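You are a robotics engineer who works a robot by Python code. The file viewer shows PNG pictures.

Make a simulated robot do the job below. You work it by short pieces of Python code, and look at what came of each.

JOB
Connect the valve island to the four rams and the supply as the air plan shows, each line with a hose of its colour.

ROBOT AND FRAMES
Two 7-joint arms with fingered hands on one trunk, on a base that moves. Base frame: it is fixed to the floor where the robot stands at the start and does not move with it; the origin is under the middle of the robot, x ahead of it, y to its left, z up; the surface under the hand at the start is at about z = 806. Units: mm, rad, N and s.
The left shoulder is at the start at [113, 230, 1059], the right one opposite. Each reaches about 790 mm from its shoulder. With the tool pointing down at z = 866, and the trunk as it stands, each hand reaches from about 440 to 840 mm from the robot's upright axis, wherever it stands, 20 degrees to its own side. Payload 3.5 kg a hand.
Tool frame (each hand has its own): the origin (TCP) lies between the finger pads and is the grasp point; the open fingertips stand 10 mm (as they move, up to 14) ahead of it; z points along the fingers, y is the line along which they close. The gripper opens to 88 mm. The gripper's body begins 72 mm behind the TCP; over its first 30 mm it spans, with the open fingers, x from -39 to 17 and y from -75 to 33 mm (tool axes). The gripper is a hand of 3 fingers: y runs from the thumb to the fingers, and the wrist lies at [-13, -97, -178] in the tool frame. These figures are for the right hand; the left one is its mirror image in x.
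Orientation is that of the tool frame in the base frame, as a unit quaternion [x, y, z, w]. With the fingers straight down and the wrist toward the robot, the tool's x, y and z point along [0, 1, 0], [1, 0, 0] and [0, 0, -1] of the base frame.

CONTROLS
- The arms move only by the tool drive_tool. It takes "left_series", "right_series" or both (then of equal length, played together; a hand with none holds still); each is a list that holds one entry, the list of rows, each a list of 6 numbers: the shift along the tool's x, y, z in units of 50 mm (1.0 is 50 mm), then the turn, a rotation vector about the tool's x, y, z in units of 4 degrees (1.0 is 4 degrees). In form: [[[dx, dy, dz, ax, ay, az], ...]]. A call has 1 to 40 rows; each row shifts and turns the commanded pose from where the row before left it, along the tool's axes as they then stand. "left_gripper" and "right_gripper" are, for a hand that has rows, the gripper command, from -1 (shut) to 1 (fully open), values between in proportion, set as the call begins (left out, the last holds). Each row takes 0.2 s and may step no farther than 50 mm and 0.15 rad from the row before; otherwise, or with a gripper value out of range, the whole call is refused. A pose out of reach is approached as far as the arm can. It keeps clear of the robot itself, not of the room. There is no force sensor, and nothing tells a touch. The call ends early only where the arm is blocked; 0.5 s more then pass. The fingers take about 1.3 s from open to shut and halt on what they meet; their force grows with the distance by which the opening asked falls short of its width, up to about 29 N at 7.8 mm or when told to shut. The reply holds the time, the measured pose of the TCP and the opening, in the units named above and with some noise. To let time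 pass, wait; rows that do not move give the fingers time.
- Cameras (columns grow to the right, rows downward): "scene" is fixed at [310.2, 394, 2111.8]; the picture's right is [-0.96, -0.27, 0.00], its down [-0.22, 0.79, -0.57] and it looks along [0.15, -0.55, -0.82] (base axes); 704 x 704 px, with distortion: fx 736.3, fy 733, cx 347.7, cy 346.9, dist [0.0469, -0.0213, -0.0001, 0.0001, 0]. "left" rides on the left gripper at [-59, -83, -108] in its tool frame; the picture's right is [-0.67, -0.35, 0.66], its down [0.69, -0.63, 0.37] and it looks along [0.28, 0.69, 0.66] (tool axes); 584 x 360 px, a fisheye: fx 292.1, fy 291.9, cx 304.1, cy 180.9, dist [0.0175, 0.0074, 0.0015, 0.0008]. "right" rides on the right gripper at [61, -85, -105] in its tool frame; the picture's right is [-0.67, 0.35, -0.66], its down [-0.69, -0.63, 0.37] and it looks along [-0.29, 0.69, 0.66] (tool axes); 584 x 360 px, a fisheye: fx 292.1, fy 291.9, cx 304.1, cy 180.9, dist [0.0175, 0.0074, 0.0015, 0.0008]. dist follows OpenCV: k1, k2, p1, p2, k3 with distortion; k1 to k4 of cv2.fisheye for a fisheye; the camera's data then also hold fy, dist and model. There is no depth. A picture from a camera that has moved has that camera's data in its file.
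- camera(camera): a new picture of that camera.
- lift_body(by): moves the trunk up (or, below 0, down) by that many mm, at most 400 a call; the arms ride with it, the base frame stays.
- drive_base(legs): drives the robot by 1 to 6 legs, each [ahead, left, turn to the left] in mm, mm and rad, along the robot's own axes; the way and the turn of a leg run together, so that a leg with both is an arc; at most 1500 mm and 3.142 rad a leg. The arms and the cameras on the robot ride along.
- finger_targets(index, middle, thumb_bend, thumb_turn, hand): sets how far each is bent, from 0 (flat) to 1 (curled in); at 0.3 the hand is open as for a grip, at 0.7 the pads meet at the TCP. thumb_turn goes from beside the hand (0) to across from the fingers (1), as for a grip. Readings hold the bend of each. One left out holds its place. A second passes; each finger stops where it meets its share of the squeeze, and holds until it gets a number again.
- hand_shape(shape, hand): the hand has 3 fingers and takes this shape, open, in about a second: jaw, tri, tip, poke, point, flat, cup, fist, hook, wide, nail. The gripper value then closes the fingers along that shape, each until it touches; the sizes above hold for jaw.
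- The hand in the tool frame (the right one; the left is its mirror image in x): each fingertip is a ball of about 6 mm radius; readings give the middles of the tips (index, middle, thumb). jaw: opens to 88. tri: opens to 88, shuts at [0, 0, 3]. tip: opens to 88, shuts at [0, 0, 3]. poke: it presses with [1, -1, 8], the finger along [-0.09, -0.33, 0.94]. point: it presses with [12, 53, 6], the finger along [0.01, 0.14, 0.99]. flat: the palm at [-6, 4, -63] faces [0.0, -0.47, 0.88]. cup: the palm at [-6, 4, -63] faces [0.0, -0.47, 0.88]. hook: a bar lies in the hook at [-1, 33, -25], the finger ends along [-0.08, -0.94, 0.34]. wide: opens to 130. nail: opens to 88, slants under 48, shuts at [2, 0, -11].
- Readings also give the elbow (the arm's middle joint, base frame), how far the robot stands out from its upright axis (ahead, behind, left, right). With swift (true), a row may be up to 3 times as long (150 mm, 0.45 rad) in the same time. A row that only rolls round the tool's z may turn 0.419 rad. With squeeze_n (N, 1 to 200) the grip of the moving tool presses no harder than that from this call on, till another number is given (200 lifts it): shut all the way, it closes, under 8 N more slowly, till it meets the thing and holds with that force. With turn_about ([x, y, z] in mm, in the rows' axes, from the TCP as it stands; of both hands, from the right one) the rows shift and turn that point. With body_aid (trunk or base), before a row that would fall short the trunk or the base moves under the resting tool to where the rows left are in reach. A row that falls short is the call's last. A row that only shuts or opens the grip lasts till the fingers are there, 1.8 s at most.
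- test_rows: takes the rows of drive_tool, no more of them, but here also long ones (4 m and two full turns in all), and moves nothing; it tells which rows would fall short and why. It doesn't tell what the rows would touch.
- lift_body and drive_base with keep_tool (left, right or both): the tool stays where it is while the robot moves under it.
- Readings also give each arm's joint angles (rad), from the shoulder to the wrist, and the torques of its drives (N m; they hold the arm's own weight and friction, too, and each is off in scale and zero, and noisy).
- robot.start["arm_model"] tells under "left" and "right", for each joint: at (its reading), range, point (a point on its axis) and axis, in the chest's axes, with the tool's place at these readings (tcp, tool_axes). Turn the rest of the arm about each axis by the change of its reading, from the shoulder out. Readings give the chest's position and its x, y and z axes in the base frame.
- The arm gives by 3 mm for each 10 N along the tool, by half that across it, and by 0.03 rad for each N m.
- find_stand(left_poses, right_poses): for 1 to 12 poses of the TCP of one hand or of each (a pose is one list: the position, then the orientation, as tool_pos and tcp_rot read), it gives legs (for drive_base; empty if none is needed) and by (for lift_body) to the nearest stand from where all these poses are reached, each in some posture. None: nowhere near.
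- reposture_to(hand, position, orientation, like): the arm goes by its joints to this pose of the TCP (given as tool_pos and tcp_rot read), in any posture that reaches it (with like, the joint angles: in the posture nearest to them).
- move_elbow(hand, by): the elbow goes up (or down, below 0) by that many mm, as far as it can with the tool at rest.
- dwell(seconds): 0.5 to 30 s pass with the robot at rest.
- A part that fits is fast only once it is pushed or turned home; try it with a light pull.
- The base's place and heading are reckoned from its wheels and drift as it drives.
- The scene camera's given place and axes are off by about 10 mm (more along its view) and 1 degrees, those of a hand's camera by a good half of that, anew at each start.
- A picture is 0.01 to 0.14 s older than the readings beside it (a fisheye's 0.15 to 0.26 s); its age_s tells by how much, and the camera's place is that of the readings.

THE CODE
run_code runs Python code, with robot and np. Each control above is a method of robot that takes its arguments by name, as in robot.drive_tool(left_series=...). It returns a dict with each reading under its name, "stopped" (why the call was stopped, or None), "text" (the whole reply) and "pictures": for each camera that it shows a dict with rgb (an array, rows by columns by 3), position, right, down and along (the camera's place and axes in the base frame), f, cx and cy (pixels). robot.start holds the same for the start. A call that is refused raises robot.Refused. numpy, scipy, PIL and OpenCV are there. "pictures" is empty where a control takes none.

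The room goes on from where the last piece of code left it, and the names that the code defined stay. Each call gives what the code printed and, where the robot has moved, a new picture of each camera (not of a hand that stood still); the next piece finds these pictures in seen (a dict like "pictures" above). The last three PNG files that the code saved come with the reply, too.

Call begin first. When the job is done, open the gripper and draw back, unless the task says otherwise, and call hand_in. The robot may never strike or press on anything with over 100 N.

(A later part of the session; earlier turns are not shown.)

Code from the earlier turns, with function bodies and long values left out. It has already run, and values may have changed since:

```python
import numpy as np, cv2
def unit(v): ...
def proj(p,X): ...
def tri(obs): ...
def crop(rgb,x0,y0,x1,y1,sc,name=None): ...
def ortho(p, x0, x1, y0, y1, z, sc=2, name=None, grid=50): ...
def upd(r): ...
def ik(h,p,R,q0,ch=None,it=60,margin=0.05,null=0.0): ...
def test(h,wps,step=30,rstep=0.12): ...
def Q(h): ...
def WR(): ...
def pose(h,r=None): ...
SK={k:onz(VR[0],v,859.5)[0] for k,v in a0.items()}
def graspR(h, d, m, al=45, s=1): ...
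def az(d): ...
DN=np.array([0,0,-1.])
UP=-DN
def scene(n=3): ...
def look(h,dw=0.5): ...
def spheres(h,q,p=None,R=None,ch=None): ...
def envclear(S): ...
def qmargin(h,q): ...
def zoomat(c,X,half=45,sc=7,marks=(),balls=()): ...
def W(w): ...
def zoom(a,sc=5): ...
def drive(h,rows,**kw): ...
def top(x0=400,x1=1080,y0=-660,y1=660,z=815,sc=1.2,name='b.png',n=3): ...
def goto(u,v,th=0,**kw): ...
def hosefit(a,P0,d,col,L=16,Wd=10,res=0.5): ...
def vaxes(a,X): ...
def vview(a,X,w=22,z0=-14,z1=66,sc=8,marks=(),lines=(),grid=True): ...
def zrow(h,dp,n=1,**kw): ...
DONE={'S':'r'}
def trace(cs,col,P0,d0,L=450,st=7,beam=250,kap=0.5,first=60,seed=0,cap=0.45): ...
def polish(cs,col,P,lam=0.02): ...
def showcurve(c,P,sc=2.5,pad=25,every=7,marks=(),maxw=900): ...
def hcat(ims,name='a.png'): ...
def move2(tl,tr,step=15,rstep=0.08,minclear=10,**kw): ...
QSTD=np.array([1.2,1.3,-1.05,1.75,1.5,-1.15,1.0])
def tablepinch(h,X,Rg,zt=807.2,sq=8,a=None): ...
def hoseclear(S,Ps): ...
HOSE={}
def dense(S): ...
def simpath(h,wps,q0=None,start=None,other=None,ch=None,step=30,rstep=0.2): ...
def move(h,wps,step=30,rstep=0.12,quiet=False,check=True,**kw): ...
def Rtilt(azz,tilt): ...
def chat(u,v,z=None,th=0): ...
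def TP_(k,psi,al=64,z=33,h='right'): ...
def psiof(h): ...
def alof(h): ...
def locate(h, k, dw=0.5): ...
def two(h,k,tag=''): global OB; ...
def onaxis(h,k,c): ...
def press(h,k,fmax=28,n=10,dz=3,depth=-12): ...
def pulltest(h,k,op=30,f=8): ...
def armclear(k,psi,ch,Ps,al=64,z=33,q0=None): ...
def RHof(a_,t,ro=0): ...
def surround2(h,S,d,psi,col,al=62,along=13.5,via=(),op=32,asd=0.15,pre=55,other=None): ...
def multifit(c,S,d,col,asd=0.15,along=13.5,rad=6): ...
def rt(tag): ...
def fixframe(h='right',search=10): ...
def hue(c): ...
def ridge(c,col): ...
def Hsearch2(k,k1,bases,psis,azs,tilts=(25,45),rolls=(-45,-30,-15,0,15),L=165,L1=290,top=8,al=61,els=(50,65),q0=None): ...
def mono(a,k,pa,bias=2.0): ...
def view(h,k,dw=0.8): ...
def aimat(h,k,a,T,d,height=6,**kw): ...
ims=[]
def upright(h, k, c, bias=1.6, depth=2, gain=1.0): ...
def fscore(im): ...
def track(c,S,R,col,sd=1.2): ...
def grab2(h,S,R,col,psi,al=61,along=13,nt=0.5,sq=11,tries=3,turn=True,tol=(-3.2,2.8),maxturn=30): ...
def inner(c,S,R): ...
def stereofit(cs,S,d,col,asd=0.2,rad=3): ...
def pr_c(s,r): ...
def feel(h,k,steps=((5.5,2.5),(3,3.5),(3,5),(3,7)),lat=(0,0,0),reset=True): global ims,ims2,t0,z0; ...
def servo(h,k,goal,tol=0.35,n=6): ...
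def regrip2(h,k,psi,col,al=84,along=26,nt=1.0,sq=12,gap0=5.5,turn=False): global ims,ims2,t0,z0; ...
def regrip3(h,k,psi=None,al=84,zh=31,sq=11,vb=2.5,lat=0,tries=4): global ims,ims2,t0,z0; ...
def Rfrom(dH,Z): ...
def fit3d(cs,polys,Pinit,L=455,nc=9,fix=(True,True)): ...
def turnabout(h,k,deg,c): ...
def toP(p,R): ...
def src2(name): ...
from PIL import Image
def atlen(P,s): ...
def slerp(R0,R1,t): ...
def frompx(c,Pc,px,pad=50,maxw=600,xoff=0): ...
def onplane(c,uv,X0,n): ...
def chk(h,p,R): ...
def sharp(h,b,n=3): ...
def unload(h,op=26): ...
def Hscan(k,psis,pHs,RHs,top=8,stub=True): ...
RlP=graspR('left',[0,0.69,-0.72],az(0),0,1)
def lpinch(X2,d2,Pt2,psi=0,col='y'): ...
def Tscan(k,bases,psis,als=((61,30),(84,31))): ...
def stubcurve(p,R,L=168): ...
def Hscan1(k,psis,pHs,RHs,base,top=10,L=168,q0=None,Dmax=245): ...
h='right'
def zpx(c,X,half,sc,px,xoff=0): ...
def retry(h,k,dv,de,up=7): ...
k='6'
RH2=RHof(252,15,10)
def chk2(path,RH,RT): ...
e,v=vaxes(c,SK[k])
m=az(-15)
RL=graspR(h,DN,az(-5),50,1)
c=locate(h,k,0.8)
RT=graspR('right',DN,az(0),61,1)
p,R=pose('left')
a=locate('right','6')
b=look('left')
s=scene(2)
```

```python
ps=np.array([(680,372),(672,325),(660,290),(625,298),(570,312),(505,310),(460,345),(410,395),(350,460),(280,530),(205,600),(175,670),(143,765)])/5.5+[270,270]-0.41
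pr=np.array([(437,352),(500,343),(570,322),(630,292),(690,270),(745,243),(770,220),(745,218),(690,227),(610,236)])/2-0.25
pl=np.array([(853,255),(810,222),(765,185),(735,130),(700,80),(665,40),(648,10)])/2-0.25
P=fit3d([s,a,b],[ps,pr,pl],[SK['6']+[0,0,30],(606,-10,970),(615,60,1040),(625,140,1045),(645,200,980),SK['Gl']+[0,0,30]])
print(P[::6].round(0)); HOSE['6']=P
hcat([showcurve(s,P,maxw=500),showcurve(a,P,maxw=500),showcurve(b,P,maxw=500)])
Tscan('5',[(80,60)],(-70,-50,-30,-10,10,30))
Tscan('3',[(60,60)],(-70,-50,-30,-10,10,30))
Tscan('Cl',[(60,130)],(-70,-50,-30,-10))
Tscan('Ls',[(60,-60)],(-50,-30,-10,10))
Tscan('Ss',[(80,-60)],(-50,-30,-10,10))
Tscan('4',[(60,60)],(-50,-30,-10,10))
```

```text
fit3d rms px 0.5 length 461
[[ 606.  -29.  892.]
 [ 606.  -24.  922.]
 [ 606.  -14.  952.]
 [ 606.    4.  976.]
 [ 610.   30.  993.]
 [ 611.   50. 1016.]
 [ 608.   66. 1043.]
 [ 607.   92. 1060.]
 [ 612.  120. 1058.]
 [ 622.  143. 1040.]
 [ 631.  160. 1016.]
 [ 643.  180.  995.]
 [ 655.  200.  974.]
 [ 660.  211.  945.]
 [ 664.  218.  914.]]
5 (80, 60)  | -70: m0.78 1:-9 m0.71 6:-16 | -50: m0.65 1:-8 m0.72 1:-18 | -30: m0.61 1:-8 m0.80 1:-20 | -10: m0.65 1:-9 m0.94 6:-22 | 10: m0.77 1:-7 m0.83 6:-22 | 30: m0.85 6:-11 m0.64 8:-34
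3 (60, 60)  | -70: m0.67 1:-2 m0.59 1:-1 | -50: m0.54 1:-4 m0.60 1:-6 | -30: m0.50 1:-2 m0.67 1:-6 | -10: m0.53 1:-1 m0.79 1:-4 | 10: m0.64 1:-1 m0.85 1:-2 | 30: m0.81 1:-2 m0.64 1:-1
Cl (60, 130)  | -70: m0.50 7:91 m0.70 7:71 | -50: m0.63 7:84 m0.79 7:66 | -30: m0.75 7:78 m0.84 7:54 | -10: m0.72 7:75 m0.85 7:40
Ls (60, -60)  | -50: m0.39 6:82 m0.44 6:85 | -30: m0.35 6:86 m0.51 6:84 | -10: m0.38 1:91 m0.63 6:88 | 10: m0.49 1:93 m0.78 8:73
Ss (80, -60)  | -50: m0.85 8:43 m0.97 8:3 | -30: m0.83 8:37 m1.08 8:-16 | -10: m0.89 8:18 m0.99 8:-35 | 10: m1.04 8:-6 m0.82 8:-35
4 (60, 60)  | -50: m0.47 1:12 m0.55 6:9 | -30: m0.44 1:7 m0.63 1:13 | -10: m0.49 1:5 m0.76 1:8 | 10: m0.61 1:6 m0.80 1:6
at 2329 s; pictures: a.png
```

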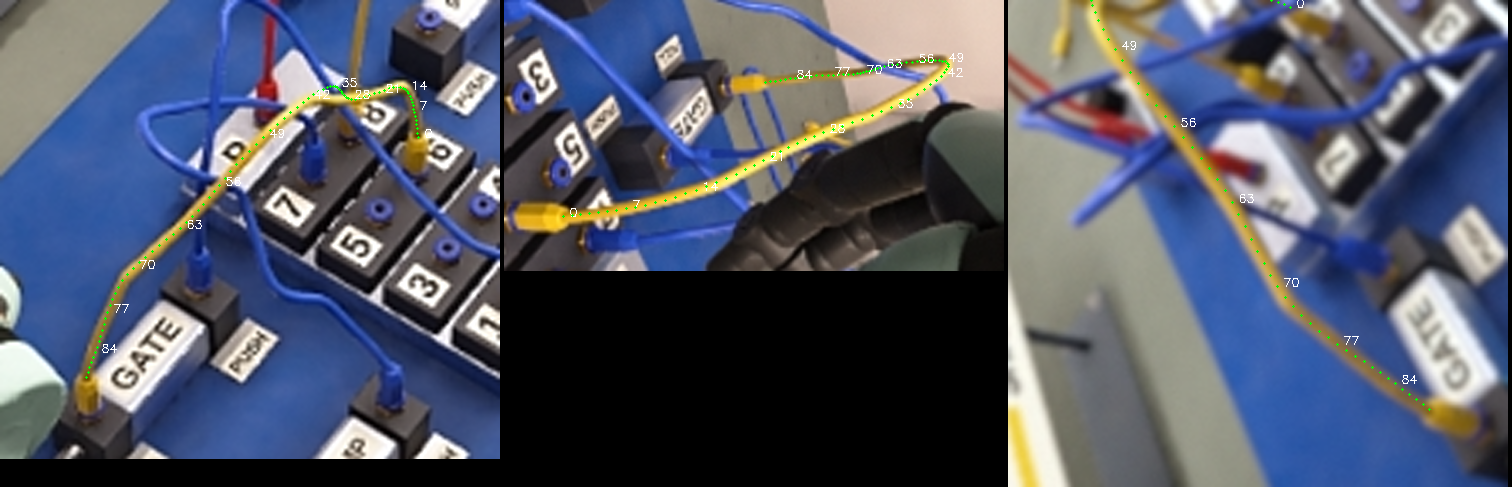

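```python
def march(k1,k2,L=455,lean=0):
    A=SK[k1]+[0,0,30]; B=SK[k2]+[0,0,30]; t=np.linspace(0,1,60)[:,None]; n=unit(np.cross(UP,B-A)); u_=unit(UP*np.cos(lean)+n*np.sin(lean))
    from scipy.optimize import brentq
    f=lambda H:(1-t)**3*A+3*(1-t)**2*t*(A+H*u_+0.2*(B-A))+3*(1-t)*t**2*(B+H*u_-0.2*(B-A))+t**3*B
    H=brentq(lambda H:np.linalg.norm(np.diff(f(H),axis=0),axis=1).sum()-L,10,600); return f(H)
def Tscan2(k,base,psis,extra,als=((61,30),(72,31),(84,31))):
    ch=chat(*base); Hs=dict(HOSE); Hs.update(extra)
    for psi in psis:
        s_=''
        for al,z in als:
            pT,RT_=TP_(k,psi,al,z); q,e,er=ik('right',pT,RT_,QSTD,ch,it=60,null=0.2); D_=dense(spheres('right',q,pT,RT_,ch))
            cl={kk:round(hoseclear(D_,[v])) for kk,v in Hs.items()}; s_+=' | al%d m%.2f '%(al,qmargin('right',q))+' '.join('%s:%d'%(kk,v) for kk,v in cl.items() if v<15)
        print(k,psi,s_)
print('order B'); Tscan2('5',(80,60),(-80,-60,-45,-30,-10),{'4':march('4','Ss')}); Tscan2('Ls',(60,-60),(-30,0,20),{'4':march('4','Ss')})
print('order A'); Tscan2('4',(60,60),(-70,-50,-30),{'5':march('5','Ls')}); Tscan2('Ss',(80,-60),(-50,-30,-10,10),{'5':march('5','Ls')})
print('later'); ex={'4':march('4','Ss'),'5':march('5','Ls')}; Tscan2('3',(60,60),(-70,-50,-30),ex); ex['3']=march('3','Cl'); Tscan2('2',(40,0),(-50,-30,-10,10),ex)
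```

```text
order B
5 -80  | al61 m0.86 1:-9 7:2 6:3 | al72 m0.79 1:-15 7:0 6:-8 | al84 m0.73 1:-8 7:-1 6:-16 4:2
5 -60  | al61 m0.71 1:-8 7:14 6:7 | al72 m0.69 1:-17 7:9 6:-6 4:9 | al84 m0.71 1:-15 7:5 6:-17 4:-16
5 -45  | al61 m0.64 1:-8 6:9 | al72 m0.67 1:-16 6:-5 4:-6 | al84 m0.74 1:-19 7:13 6:-19 4:-29
5 -30  | al61 m0.61 1:-8 6:9 4:-1 | al72 m0.69 1:-14 6:-6 4:-21 | al84 m0.80 1:-20 6:-20 4:-41
5 -10  | al61 m0.65 1:-9 6:7 4:-23 | al72 m0.77 1:-11 6:-9 4:-41 | al84 m0.94 1:-16 6:-22 4:-41
Ls -30  | al61 m0.35  | al72 m0.41  | al84 m0.51 
Ls 0  | al61 m0.43  | al72 m0.55  | al84 m0.70 
Ls 20  | al61 m0.57  | al72 m0.70  | al84 m0.74 
order A
4 -70  | al61 m0.57 1:10 6:10 5:8 | al72 m0.53 6:6 5:5 | al84 m0.52 6:2 5:7
4 -50  | al61 m0.47 1:12 5:12 | al72 m0.49 5:10 | al84 m0.55 6:9 5:0
4 -30  | al61 m0.44 1:7 | al72 m0.51 1:10 5:6 | al84 m0.63 1:13 5:-25
Ss -50  | al61 m0.85 5:-23 | al72 m0.89 5:-26 | al84 m0.97 8:3 5:-6
Ss -30  | al61 m0.83 5:3 | al72 m0.93 8:11 5:14 | al84 m1.08 8:-16
Ss -10  | al61 m0.89  | al72 m1.04 8:-9 | al84 m0.99 8:-35
Ss 10  | al61 m1.04 8:-6 | al72 m0.92 8:-30 | al84 m0.82 8:-35
later
3 -70  | al61 m0.67 1:-2 5:13 | al72 m0.62 1:-3 5:9 | al84 m0.59 1:-1 5:4
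3 -50  | al61 m0.54 1:-4 | al72 m0.56 1:-6 | al84 m0.60 1:-6 4:10 5:14
3 -30  | al61 m0.50 1:-2 4:12 | al72 m0.57 1:-4 4:12 | al84 m0.67 1:-6 4:-3 5:-10
2 -50  | al61 m0.49 1:5 | al72 m0.49 1:10 | al84 m0.51 1:14
2 -30  | al61 m0.42 1:2 | al72 m0.48 1:5 | al84 m0.57 1:6
2 -10  | al61 m0.44 1:0 | al72 m0.54 1:0 | al84 m0.68 1:0 5:-2
2 10  | al61 m0.53 1:1 | al72 m0.66 1:1 5:3 | al84 m0.83 1:1 5:-27
at 2329 s; pictures: none, as the robot has not moved
```

```python
top(400,1000,250,660,808,1.6,'b.png')
for bs in [(60,417),(60,330),(20,417),(110,500)]:
    ch=chat(*bs)
    for a_,X in [(240,(527,380,807)),(240,(492,398,807)),(60,(527,380,807))]:
        R_=Rtilt(a_,0); out=[]
        for seed in (QSTD,Q('right'),np.array([1.41,0.57,-1,1.9,1.67,-1.41,0.69]),np.array([1.9,0.4,-1.2,1.3,1.75,-1.8,1.7])):
            q,e,er=ik('right',np.array(X,float),R_,seed,ch,it=80,null=0.2); out.append((round(qmargin('right',q),2) if e<2 and er<0.02 else -1,q.round(2).tolist(),round(envclear(spheres('right',q,np.array(X,float),R_,ch)[:-6]).min())))
        print(bs,a_,X,max(out))
```

```text
(60, 417) 240 (527, 380, 807) (0.55, [1.16, 0.32, -0.92, 0.97, 2.32, -2.08, -1.14], -5)
(60, 417) 240 (492, 398, 807) (0.56, [1.13, 0.37, -1.0, 1.17, 2.3, -1.97, -1.06], -5)
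(60, 417) 60 (527, 380, 807) (0.49, [0.66, 0.09, -0.73, 1.69, 0.66, -2.37, 2.2], -5)
(60, 330) 240 (527, 380, 807) (0.41, [1.27, 0.01, -0.77, 0.6, 2.12, -2.08, -1.2], -5)
(60, 330) 240 (492, 398, 807) (0.48, [1.21, 0.08, -0.93, 0.86, 2.19, -1.98, -1.08], -5)
(60, 330) 60 (527, 380, 807) (0.42, [0.99, 0.04, -1.04, 1.41, 1.0, -2.36, 2.59], -5)
(20, 417) 240 (527, 380, 807) (0.48, [1.27, 0.13, -0.68, 0.52, 2.15, -2.23, -1.31], -5)
(20, 417) 240 (492, 398, 807) (0.59, [1.18, 0.24, -0.88, 0.87, 2.28, -2.1, -1.15], -5)
(20, 417) 60 (527, 380, 807) (0.61, [0.94, 0.27, -0.96, 1.55, 0.96, -2.23, 2.39], -5)
(110, 500) 240 (527, 380, 807) (0.47, [1.06, 0.68, -1.06, 1.42, 2.39, -1.91, -1.15], -5)
(110, 500) 240 (492, 398, 807) (0.53, [1.03, 0.7, -1.09, 1.58, 2.34, -1.82, -1.08], -5)
(110, 500) 60 (527, 380, 807) (0.46, [0.39, 0.22, -0.63, 2.04, 0.61, -2.41, 2.05], -5)
at 2329 s; pictures: b.png
```

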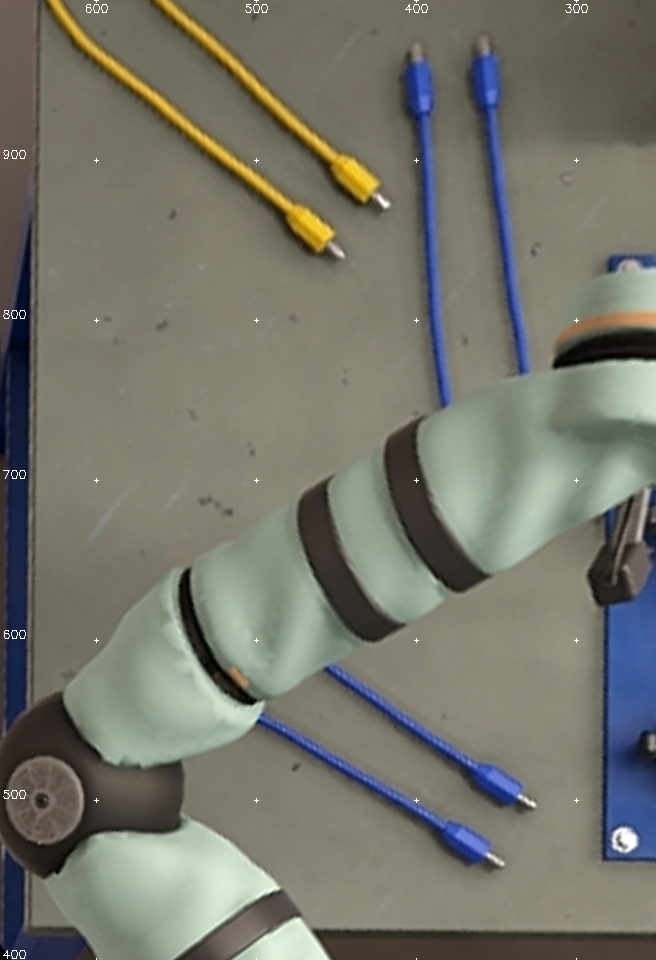

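```python
w=[(np.array([640,510,1150.]),RlP)]; print(simpath('left',w),test('left',w)); move('left',w,step=25)
wps=[(np.array([560,-120,1190.]),graspR('right',DN,az(0),75,1)),(np.array([600,150,1170.]),Rtilt(180,0))]
print(simpath('right',wps),test('right',wps)); move('right',wps,step=25)
goto(95,450)
wps=[(np.array([560,400,1050.]),Rtilt(220,0)),(np.array([535,392,900.]),Rtilt(240,0))]
print(simpath('right',wps),test('right',wps)); move('right',wps,step=22,grip=W(17),squeeze_n=200)
a=look('right',1.0); ortho(a,440,600,300,460,807,5,'b.png',20)
```

```text
{'err': 0.0, 'margin': 0.31, 'env': 235.28, 'other': 373.06, 'hose': 223.86, 'q': array([ 0.56,  1.09,  0.12,  2.19,  1.56, -1.37, -1.54])} every row is in reach
left fingertips at the last pose, as now bent (base frame): [[672.0, -28.0, 1130.0], [668.0, -37.0, 1140.0], [682.0, 1.0, 1169.0]]
left at [ 640.4   510.11 1150.9 ] err [0.4  0.11 0.9 ] rot 0.5 w 35.3 margin 0.31
{'err': 0.08, 'margin': 0.03, 'env': 224.61, 'other': 276.42, 'hose': 88.84, 'q': array([ 1.59,  0.84, -0.73,  1.47,  2.52, -1.88,  0.09])} every row is in reach
right fingertips at the last pose, as now bent (base frame): [[510.0, -319.0, 1167.0], [523.0, -324.0, 1167.0], [502.0, -362.0, 1168.0]]
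right at [ 598.57  151.27 1169.5 ] err [-1.43  1.27 -0.5 ] rot 0.3 w 30.7 margin 0.32
base (array([ 93.04, 451.12]), np.float64(0.20229353135865127)) None
{'err': 0.0, 'margin': 0.16, 'env': 106.0, 'other': 257.34, 'hose': 66.53, 'q': array([ 1.24,  0.58, -0.99,  1.38,  2.56, -2.07, -0.9 ])} every row is in reach
right fingertips at the last pose, as now bent (base frame): [[515.0, -79.0, 897.0], [526.0, -70.0, 898.0], [548.0, -107.0, 898.0]]
right at [536.17 391.01 901.5 ] err [ 1.17 -0.99  1.5 ] rot 0.1 w 16.7 margin 0.32
at 2344 s; pictures: scene, right, left, b.png
```

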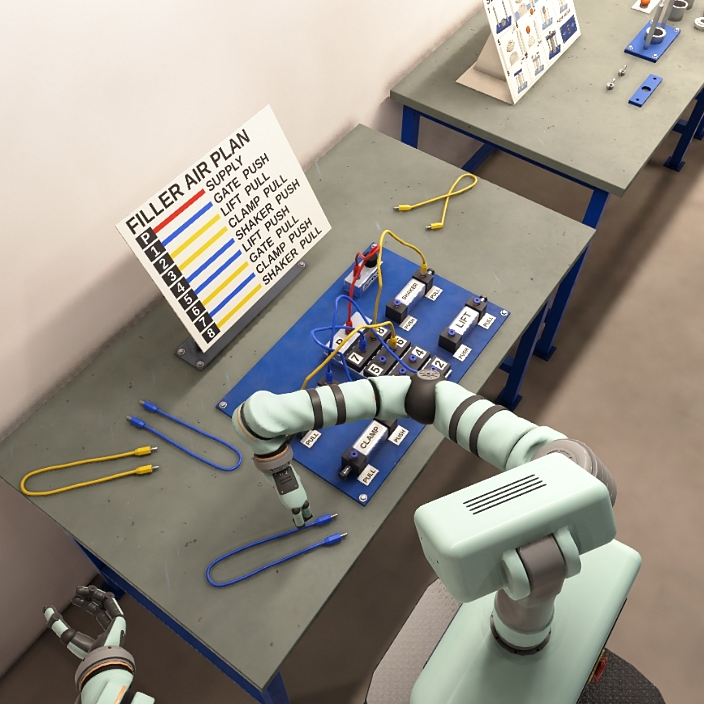

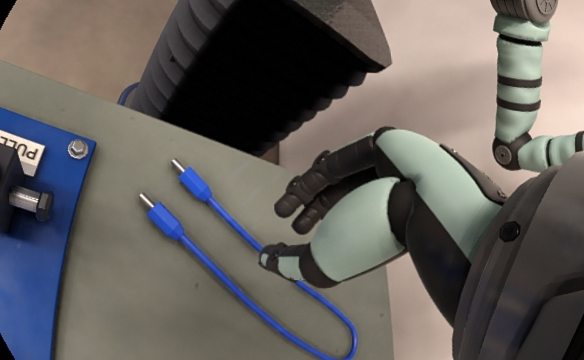

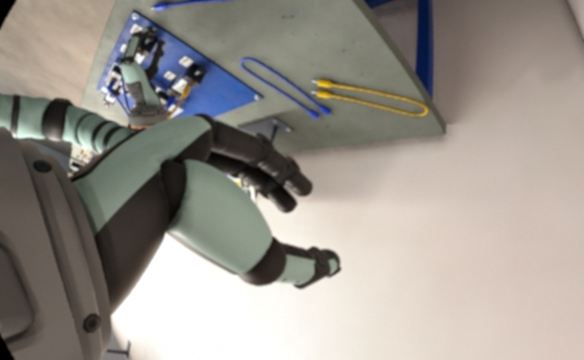

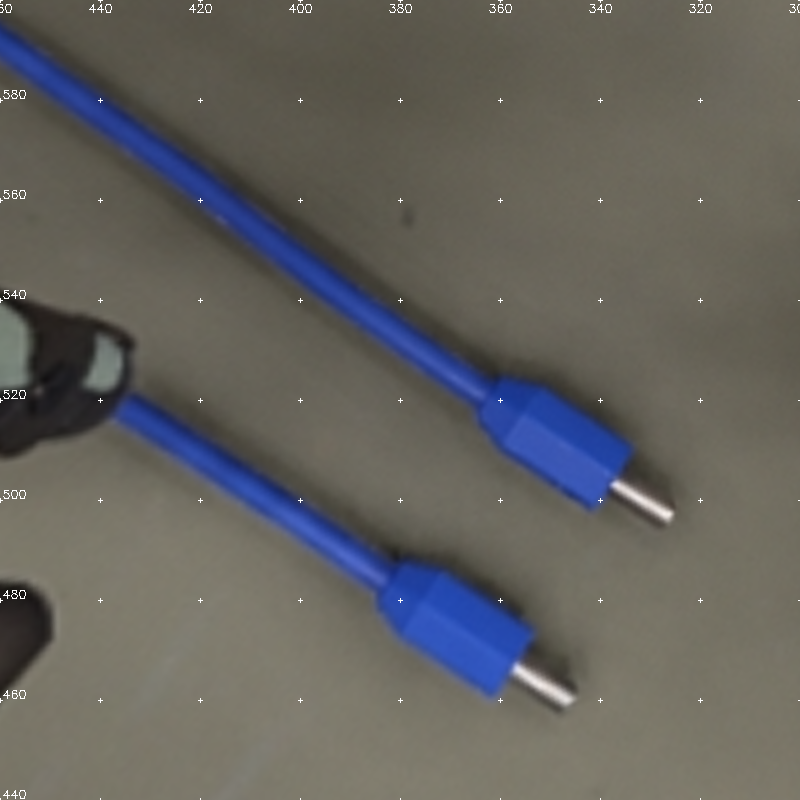

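```python
h='right'; d=az(238); X=np.array([521,362,807.5])-17*d; Rg=graspR(h,d,DN,0,1)
move(h,[(np.r_[X[:2],858],Rg)],step=20)
a=look(h); r=hosefit(a,X,d,'b',L=10); print(r); i0=zoomat(a,X,50,4,marks=[X,r[0]])
X=r[0]; a,ii=tablepinch(h,X,Rg); hcat([i0]+ii)
```

```text
right at [528.74 376.21 856.6 ] err [-1.27 -0.2  -1.4 ] rot 0.4 w 16.7 margin 0.44
(array([530.11, 376.35, 807.5 ]), array([-0.59, -0.81,  0.  ]), 41, 6.0)
down [-0.26  0.27 -0.2 ] F [-0.06 -0.62  0.87] tipz [807.19 806.62 807.99]
tips [  8.9   2.1   3.   -9.3   0.3   3.8   1.  -11.8   4.5]
at 2352 s; pictures: scene, right, a.png
```

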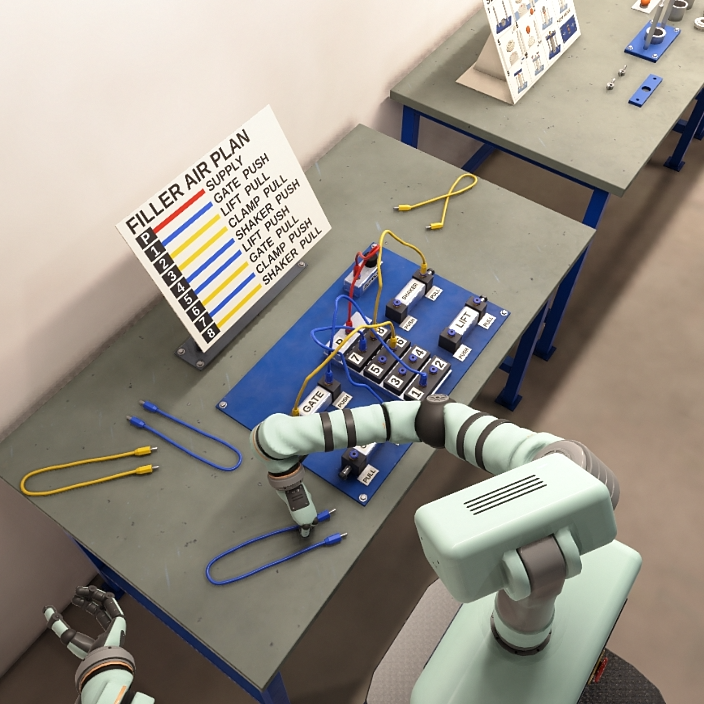

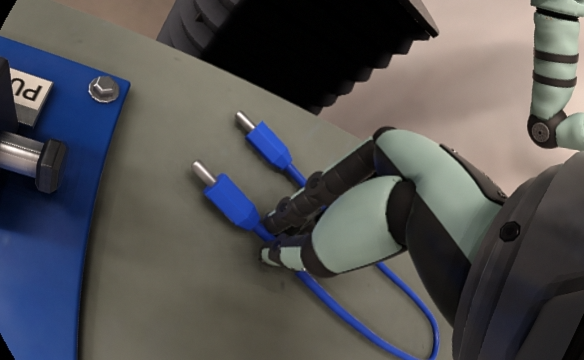

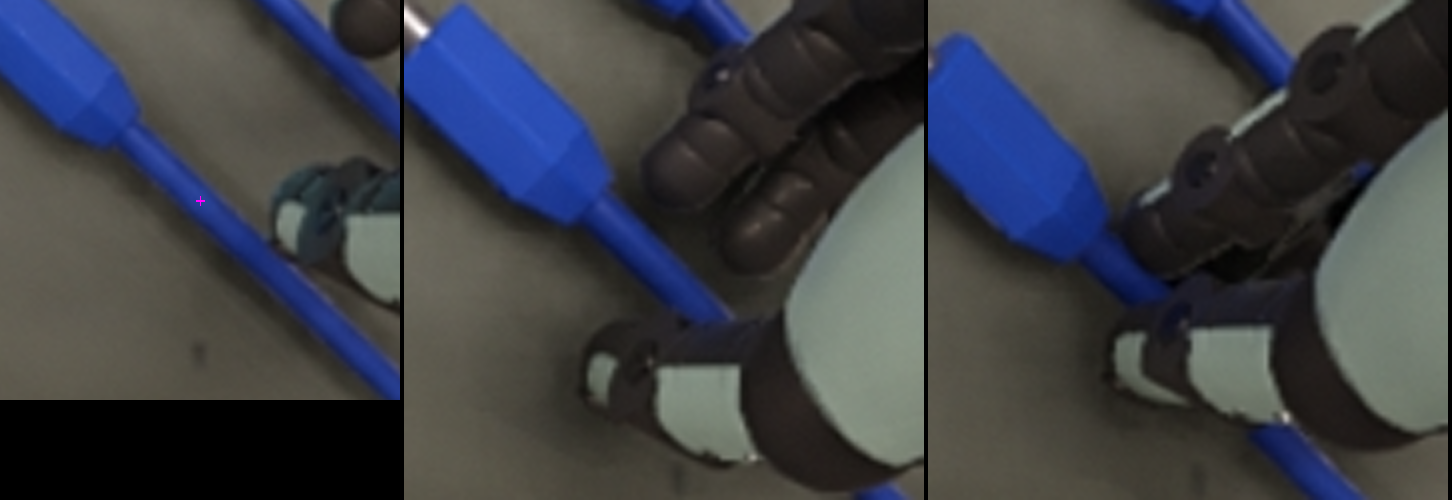

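```python
p,R=pose(h); move(h,[(p+[0,0,25],R)],step=4,quiet=True); a=look(h,1.0); print(a['tips'].ravel()); hcat([zoom(a,4)])
```

```text
[  8.9   2.1   3.   -7.9   0.2   4.7   2.  -11.9   4.6]
at 2355 s; pictures: scene, right, a.png
```

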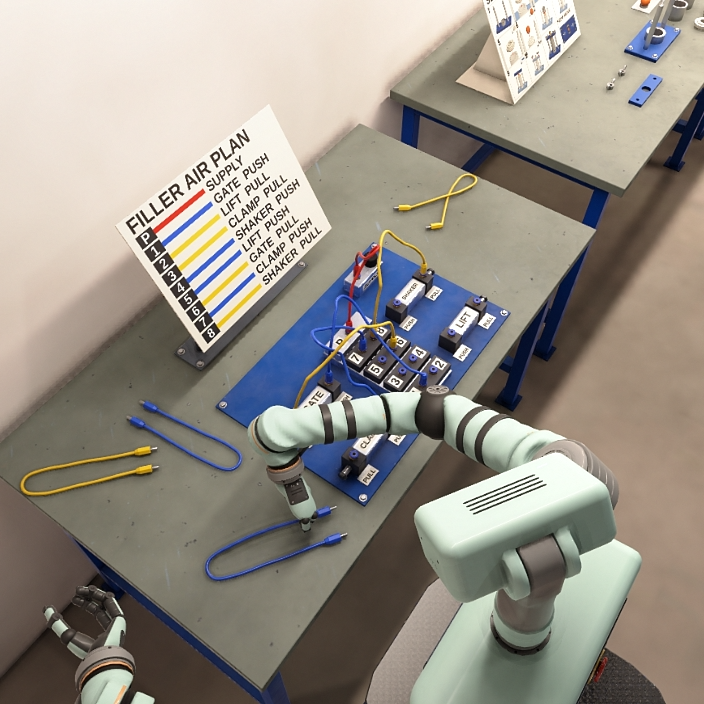

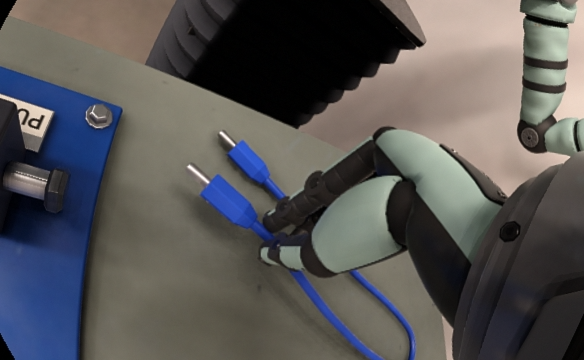

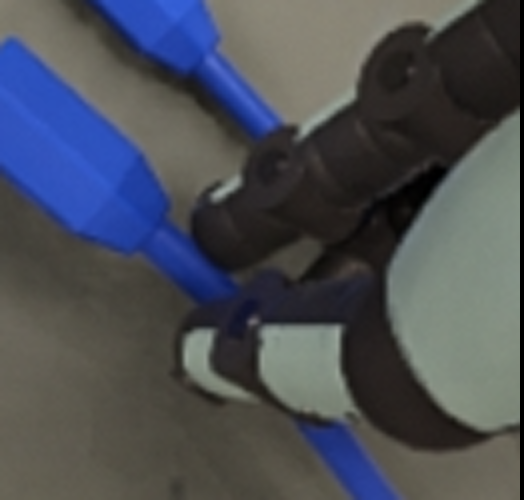

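```python
i0=zoom(a,3)
move(h,[(np.array([545,405,900.]),Rtilt(225,8)),(np.array([570,435,980.]),Rtilt(205,16))],step=8,rstep=0.04)
a=look(h,1.0); print(a['tips'].ravel()); hcat([i0,zoom(a,3)])
```

```text
right at [572.3  436.27 980.2 ] err [2.3  1.27 0.2 ] rot 0.4 w 0.0 margin 0.25
[  8.9   2.1   3.   -7.9   0.2   4.7   1.2 -12.1   4.8]
at 2361 s; pictures: scene, right, a.png
```

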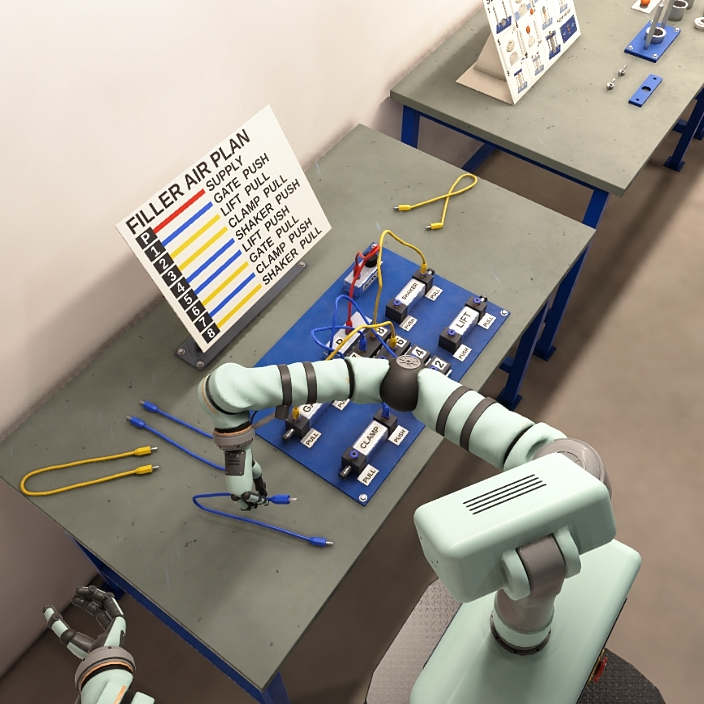

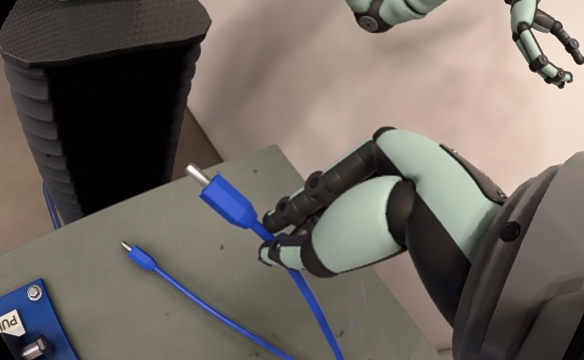

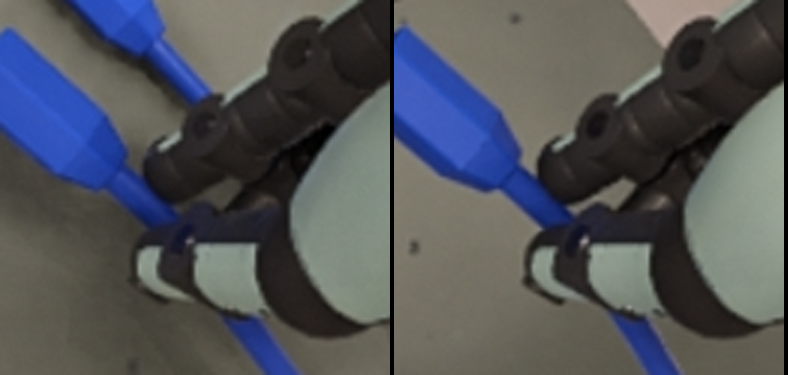

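```python
wps=[(np.array([570,440,1070.]),Rtilt(180,24)),(np.array([575,440,1160.]),Rtilt(150,32)),(np.array([600,430,1250.]),Rtilt(115,42))]
print(simpath(h,wps),test(h,wps)); move(h,wps,step=8,rstep=0.04)
upd(robot.dwell(seconds=3)); a=look(h); b=look('left'); s=scene(1); print(a['tips'].ravel())
Image.fromarray(cv2.resize(b['rgb'],None,fx=2,fy=2,interpolation=cv2.INTER_CUBIC)).save('a.png')
crop(s['rgb'],180,370,310,550,6,'b.png')
```

```text
{'err': 0.0, 'margin': 0.25, 'env': 195.19, 'other': 213.52, 'hose': 86.62, 'q': array([ 1.55,  0.84, -0.58,  1.58,  2.13, -1.54,  1.37])} every row is in reach
right fingertips at the last pose, as now bent (base frame): [[607.0, -69.0, 1254.0], [606.0, -81.0, 1242.0], [593.0, -75.0, 1248.0]]
right at [ 600.08  429.49 1249.2 ] err [ 0.08 -0.51 -0.8 ] rot 0.1 w 0.0 margin 0.58
[  8.9   2.1   3.   -7.9   0.2   4.7   1.2 -12.1   4.8]
at 2375 s; pictures: scene, right, a.png, b.png
```

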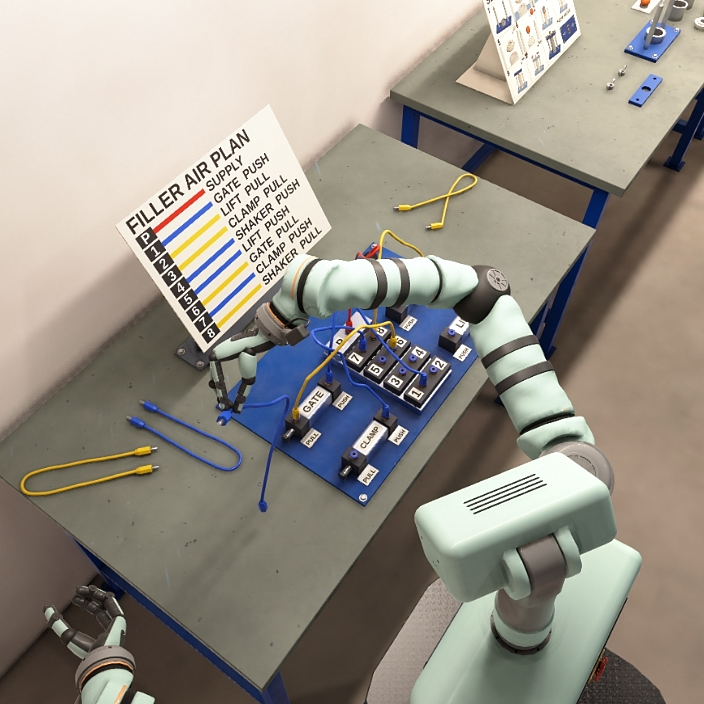

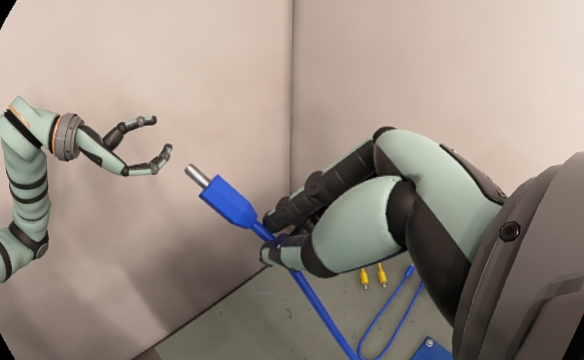

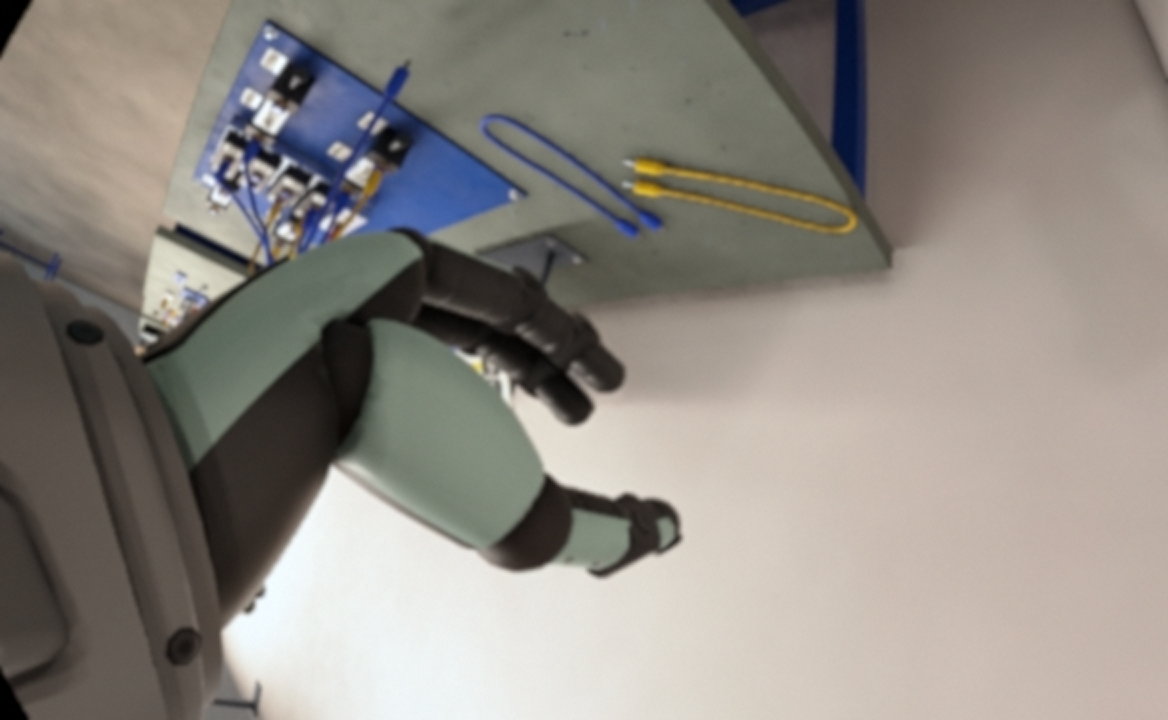

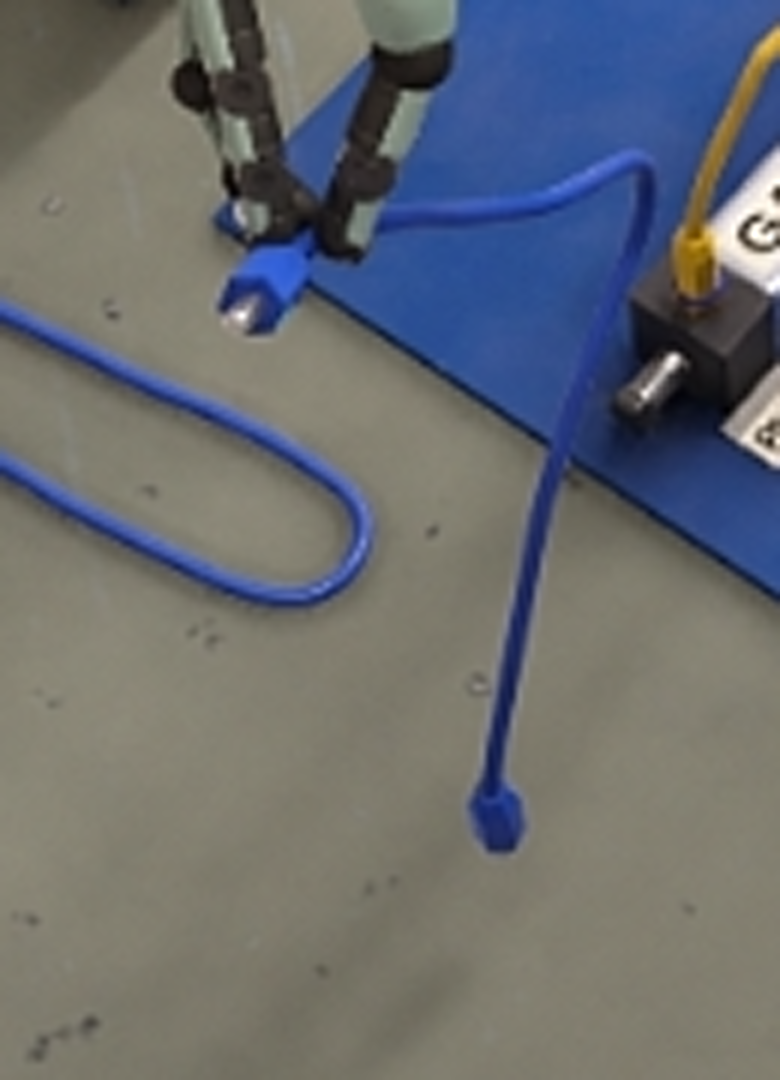

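```python
Tl,e=tri([(b,(390/2-.25,97/2-.25)),(s,(180+492/6-.45,370+793/6-.45))]); print(Tl,e)
def lviews(Tl,col,off=(3,-70,143),via=None):
    X1=Tl+np.array(off,float); Rl=RlP; HOSE['tmp']=np.array([Tl+[0,0,-45]]+[Tl+(X1-Tl)*t for t in np.linspace(-0.1,1.3,12)])
    wps=(via or [(X1+[20,230,30],RlP),(X1+[-60,120,5],Rl)])+[(X1-Rl[:,2]*75+[0,25,-20],Rl)]
    print(simpath('left',wps),test('left',wps)[:60])
    try: move('left',wps,step=22,grip=W(40),squeeze_n=200)
    finally: del HOSE['tmp']
    b1=look('left',1.0); move('left',[(X1-Rl[:,2]*65+[0,-35,-30],Rl)],step=15); b2=look('left',1.0); s=scene(1)
    return b1,b2,s
b1,b2,s=lviews(Tl,'b')
Pt2=trace([b1,b2,s],'b',Tl,[0,-0.3,1],L=200,first=30); Pt2=polish([b1,b2],'b',Pt2); X2,d2=atlen(Pt2[::-1],160); print(X2,d2,Pt2[::4].round(0))
hcat([showcurve(b1,Pt2,maxw=600,pad=40,marks=[X2]),showcurve(b2,Pt2,maxw=600,pad=40,marks=[X2]),showcurve(s,Pt2,maxw=300,pad=20,marks=[X2])])
```

```text
[600.96 410.59 887.28] [-0.56 -0.72 -0.69 -0.62]
{'err': 0.0, 'margin': 0.14, 'env': 92.46, 'other': 177.34, 'hose': 59.01, 'q': array([ 0.79,  0.09, -0.95,  2.13,  0.4 , -1.86, -0.85])} every row is in reach
left fingertips at the last pose, as n
left at [ 528.35  366.05 1010.9 ] err [-0.61  0.46  0.62] rot 0.4 w 39.0 margin 0.36
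left at [540.05 306.19 999.2 ] err [ 1.09  0.6  -1.08] rot 0.3 w 39.0 margin 0.41
[ 607.78  341.52 1028.48] [-0.12  0.65 -0.75] [[ 599.  407.  885.]
 [ 602.  399.  912.]
 [ 602.  391.  939.]
 [ 601.  381.  965.]
 [ 602.  370.  990.]
 [ 604.  355. 1014.]
 [ 609.  336. 1034.]
 [ 605.  317. 1054.]]
at 2383 s; pictures: scene, left, a.png
```

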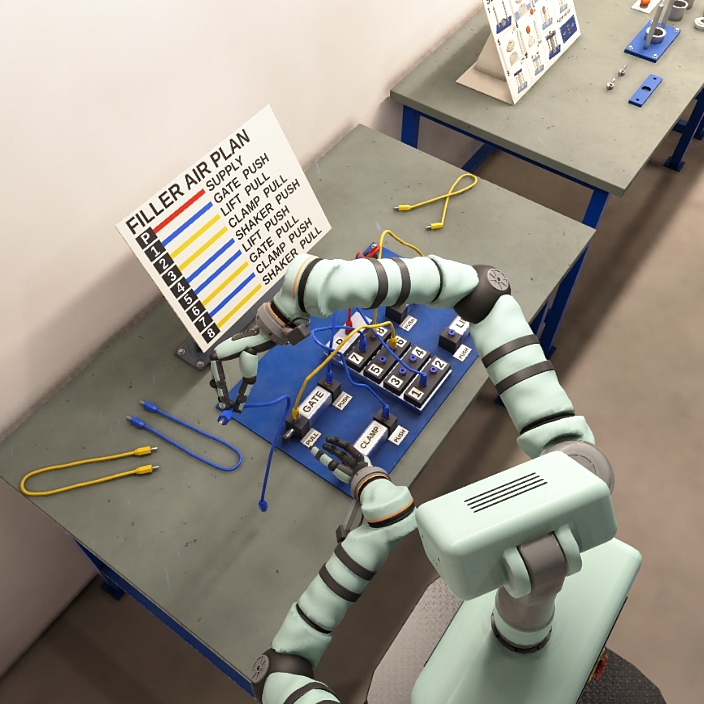

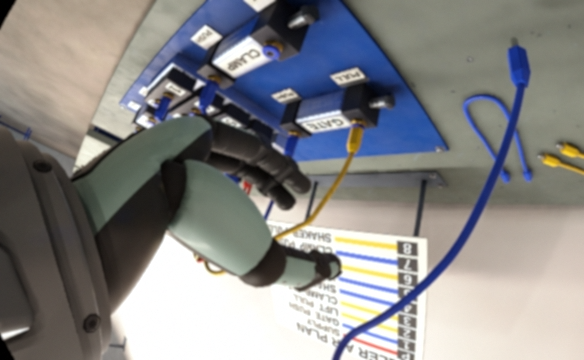

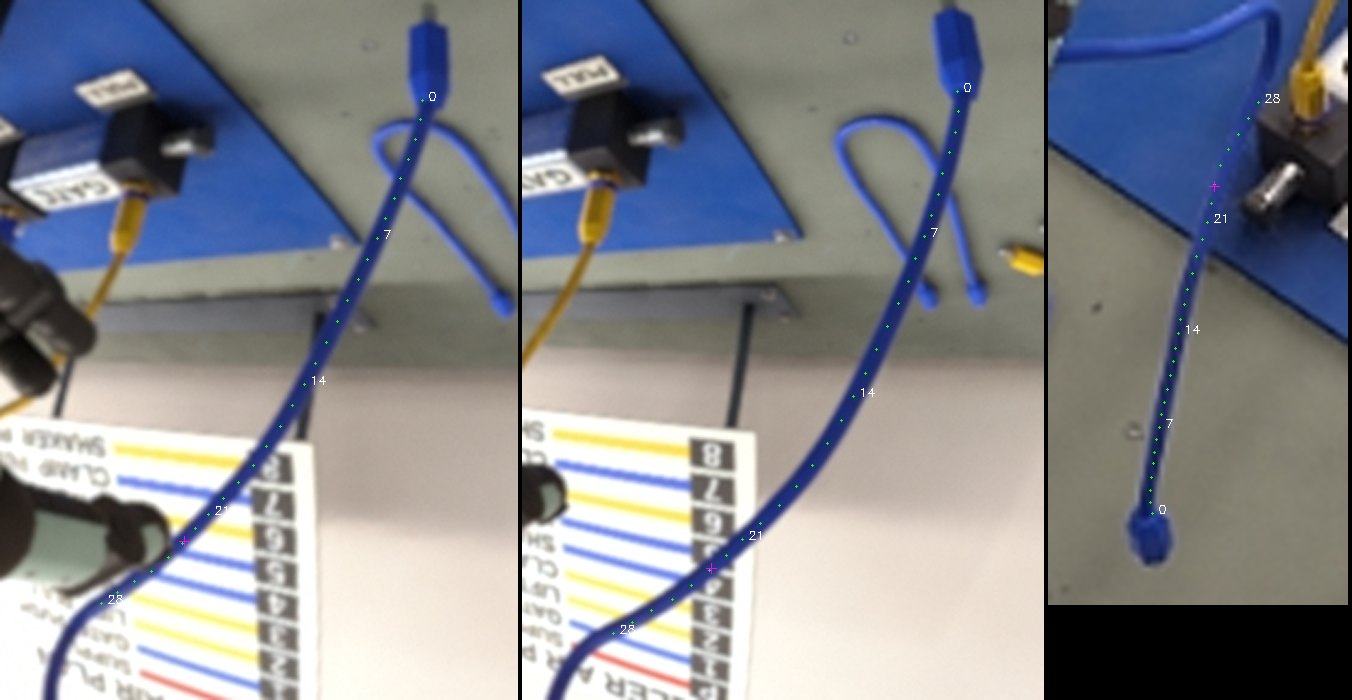

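```python
Pt3=Pt2.copy(); Pt3[18:]=0.5*(onplane(b2,proj(b2,Pt2[18:]),[603.5,0,0],np.array([1.,0,0]))+onplane(b1,proj(b1,Pt2[18:]),[603.5,0,0],np.array([1.,0,0])))
print((onplane(b2,proj(b2,Pt2[18:]),[603.5,0,0],np.array([1.,0,0]))-onplane(b1,proj(b1,Pt2[18:]),[603.5,0,0],np.array([1.,0,0]))).round(1))
X2,d2=atlen(Pt3[::-1],168); print(X2,d2); i1=lpinch(X2,d2,Pt3,0); hcat([i1])
```

```text
[[ 0.   0.1  0. ]
 [ 0.  -0.  -0. ]
 [ 0.  -0.2 -0. ]
 [ 0.  -0.4 -0.1]
 [ 0.  -0.8 -0.2]
 [ 0.  -1.3 -0.3]
 [ 0.  -1.5 -0.3]
 [ 0.  -1.3 -0.3]
 [ 0.  -1.  -0.2]
 [ 0.  -0.8 -0.2]
 [ 0.  -0.5 -0.1]]
[ 603.5   337.56 1036.04] [ 0.    0.68 -0.74]
left at [ 566.3   337.55 1037.3 ] err [-0.81 -0.85  1.68] rot 0.4 w 39.0 margin 0.51
left at [ 602.72  338.55 1035.3 ] err [ 0.17 -0.   -0.64] rot 0.4 w 29.4 margin 0.59
[[-21.7   2.3   2.3]
 [-15.5   1.6   2.4]
 [ -9.3   0.9   2.4]
 [ -2.5   0.5   2.4]
 [  4.6   0.4   2.4]
 [ 11.8   1.4   2.4]]
at 2389 s; pictures: scene, left, a.png
```

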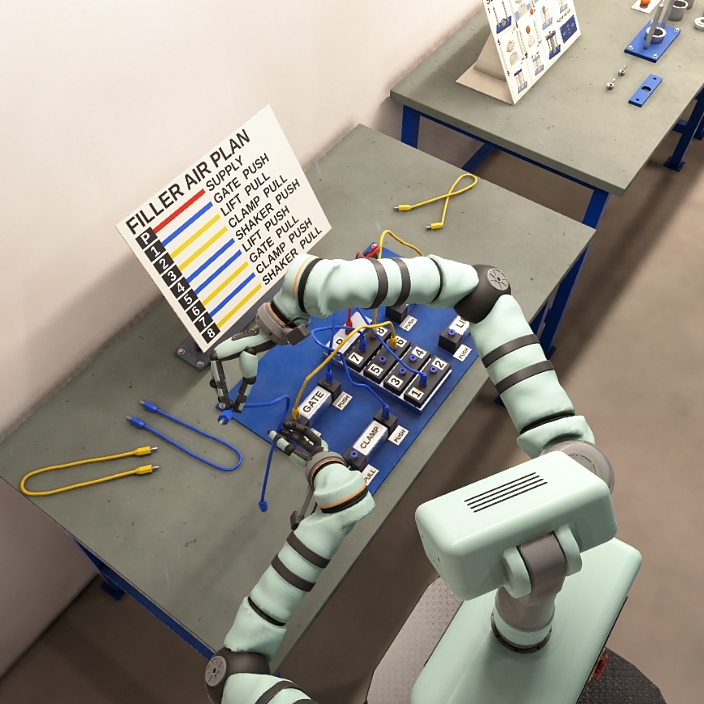

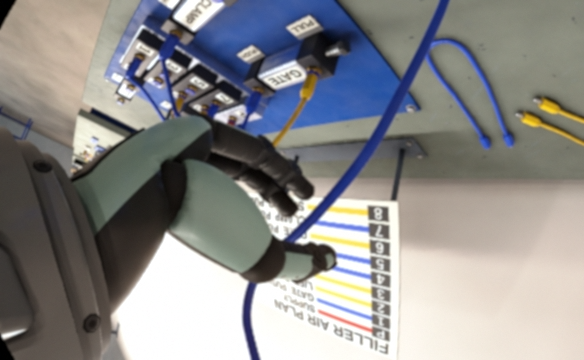

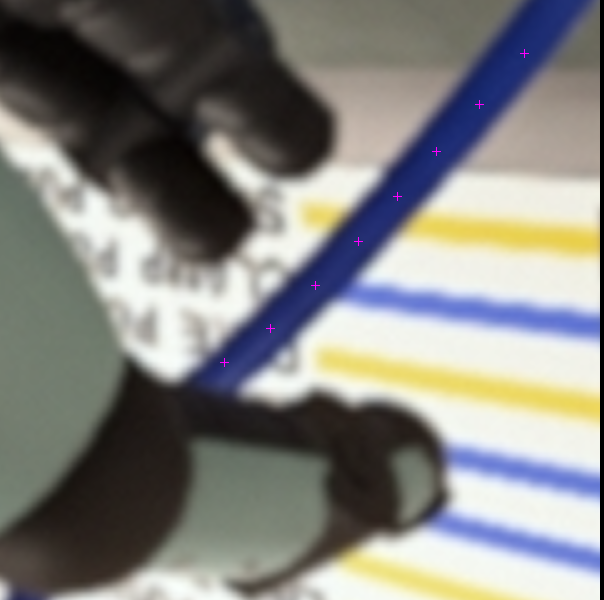

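```python
zrow('left',[2.2,0,0],1); drive('left',[[0]*6],grip=-1,squeeze_n=8); c=look('left',1.0); print(c['tips'].ravel()); i0=zoom(c,4)
pl,Rl=pose('left')
move2((pl+[10,10,65],None),(pl+[100,140,120],Rtilt(90,5)),step=8,rstep=0.05)
c=look('left',0.8); print(c['tips'].ravel()); hcat([i0,zoom(c,4)])
```

```text
[-6.9  5.4  3.9  7.9  3.9  4.9  1.  -9.9  3.3]
move2 clear 80 150 [-2.24  1.3   0.2 ] [ 0.28  1.3  -0.7 ]
[-6.9  5.4  3.9  7.9  3.9  4.9  1.  -9.9  3.3]
at 2398 s; pictures: scene, right, left, a.png
```

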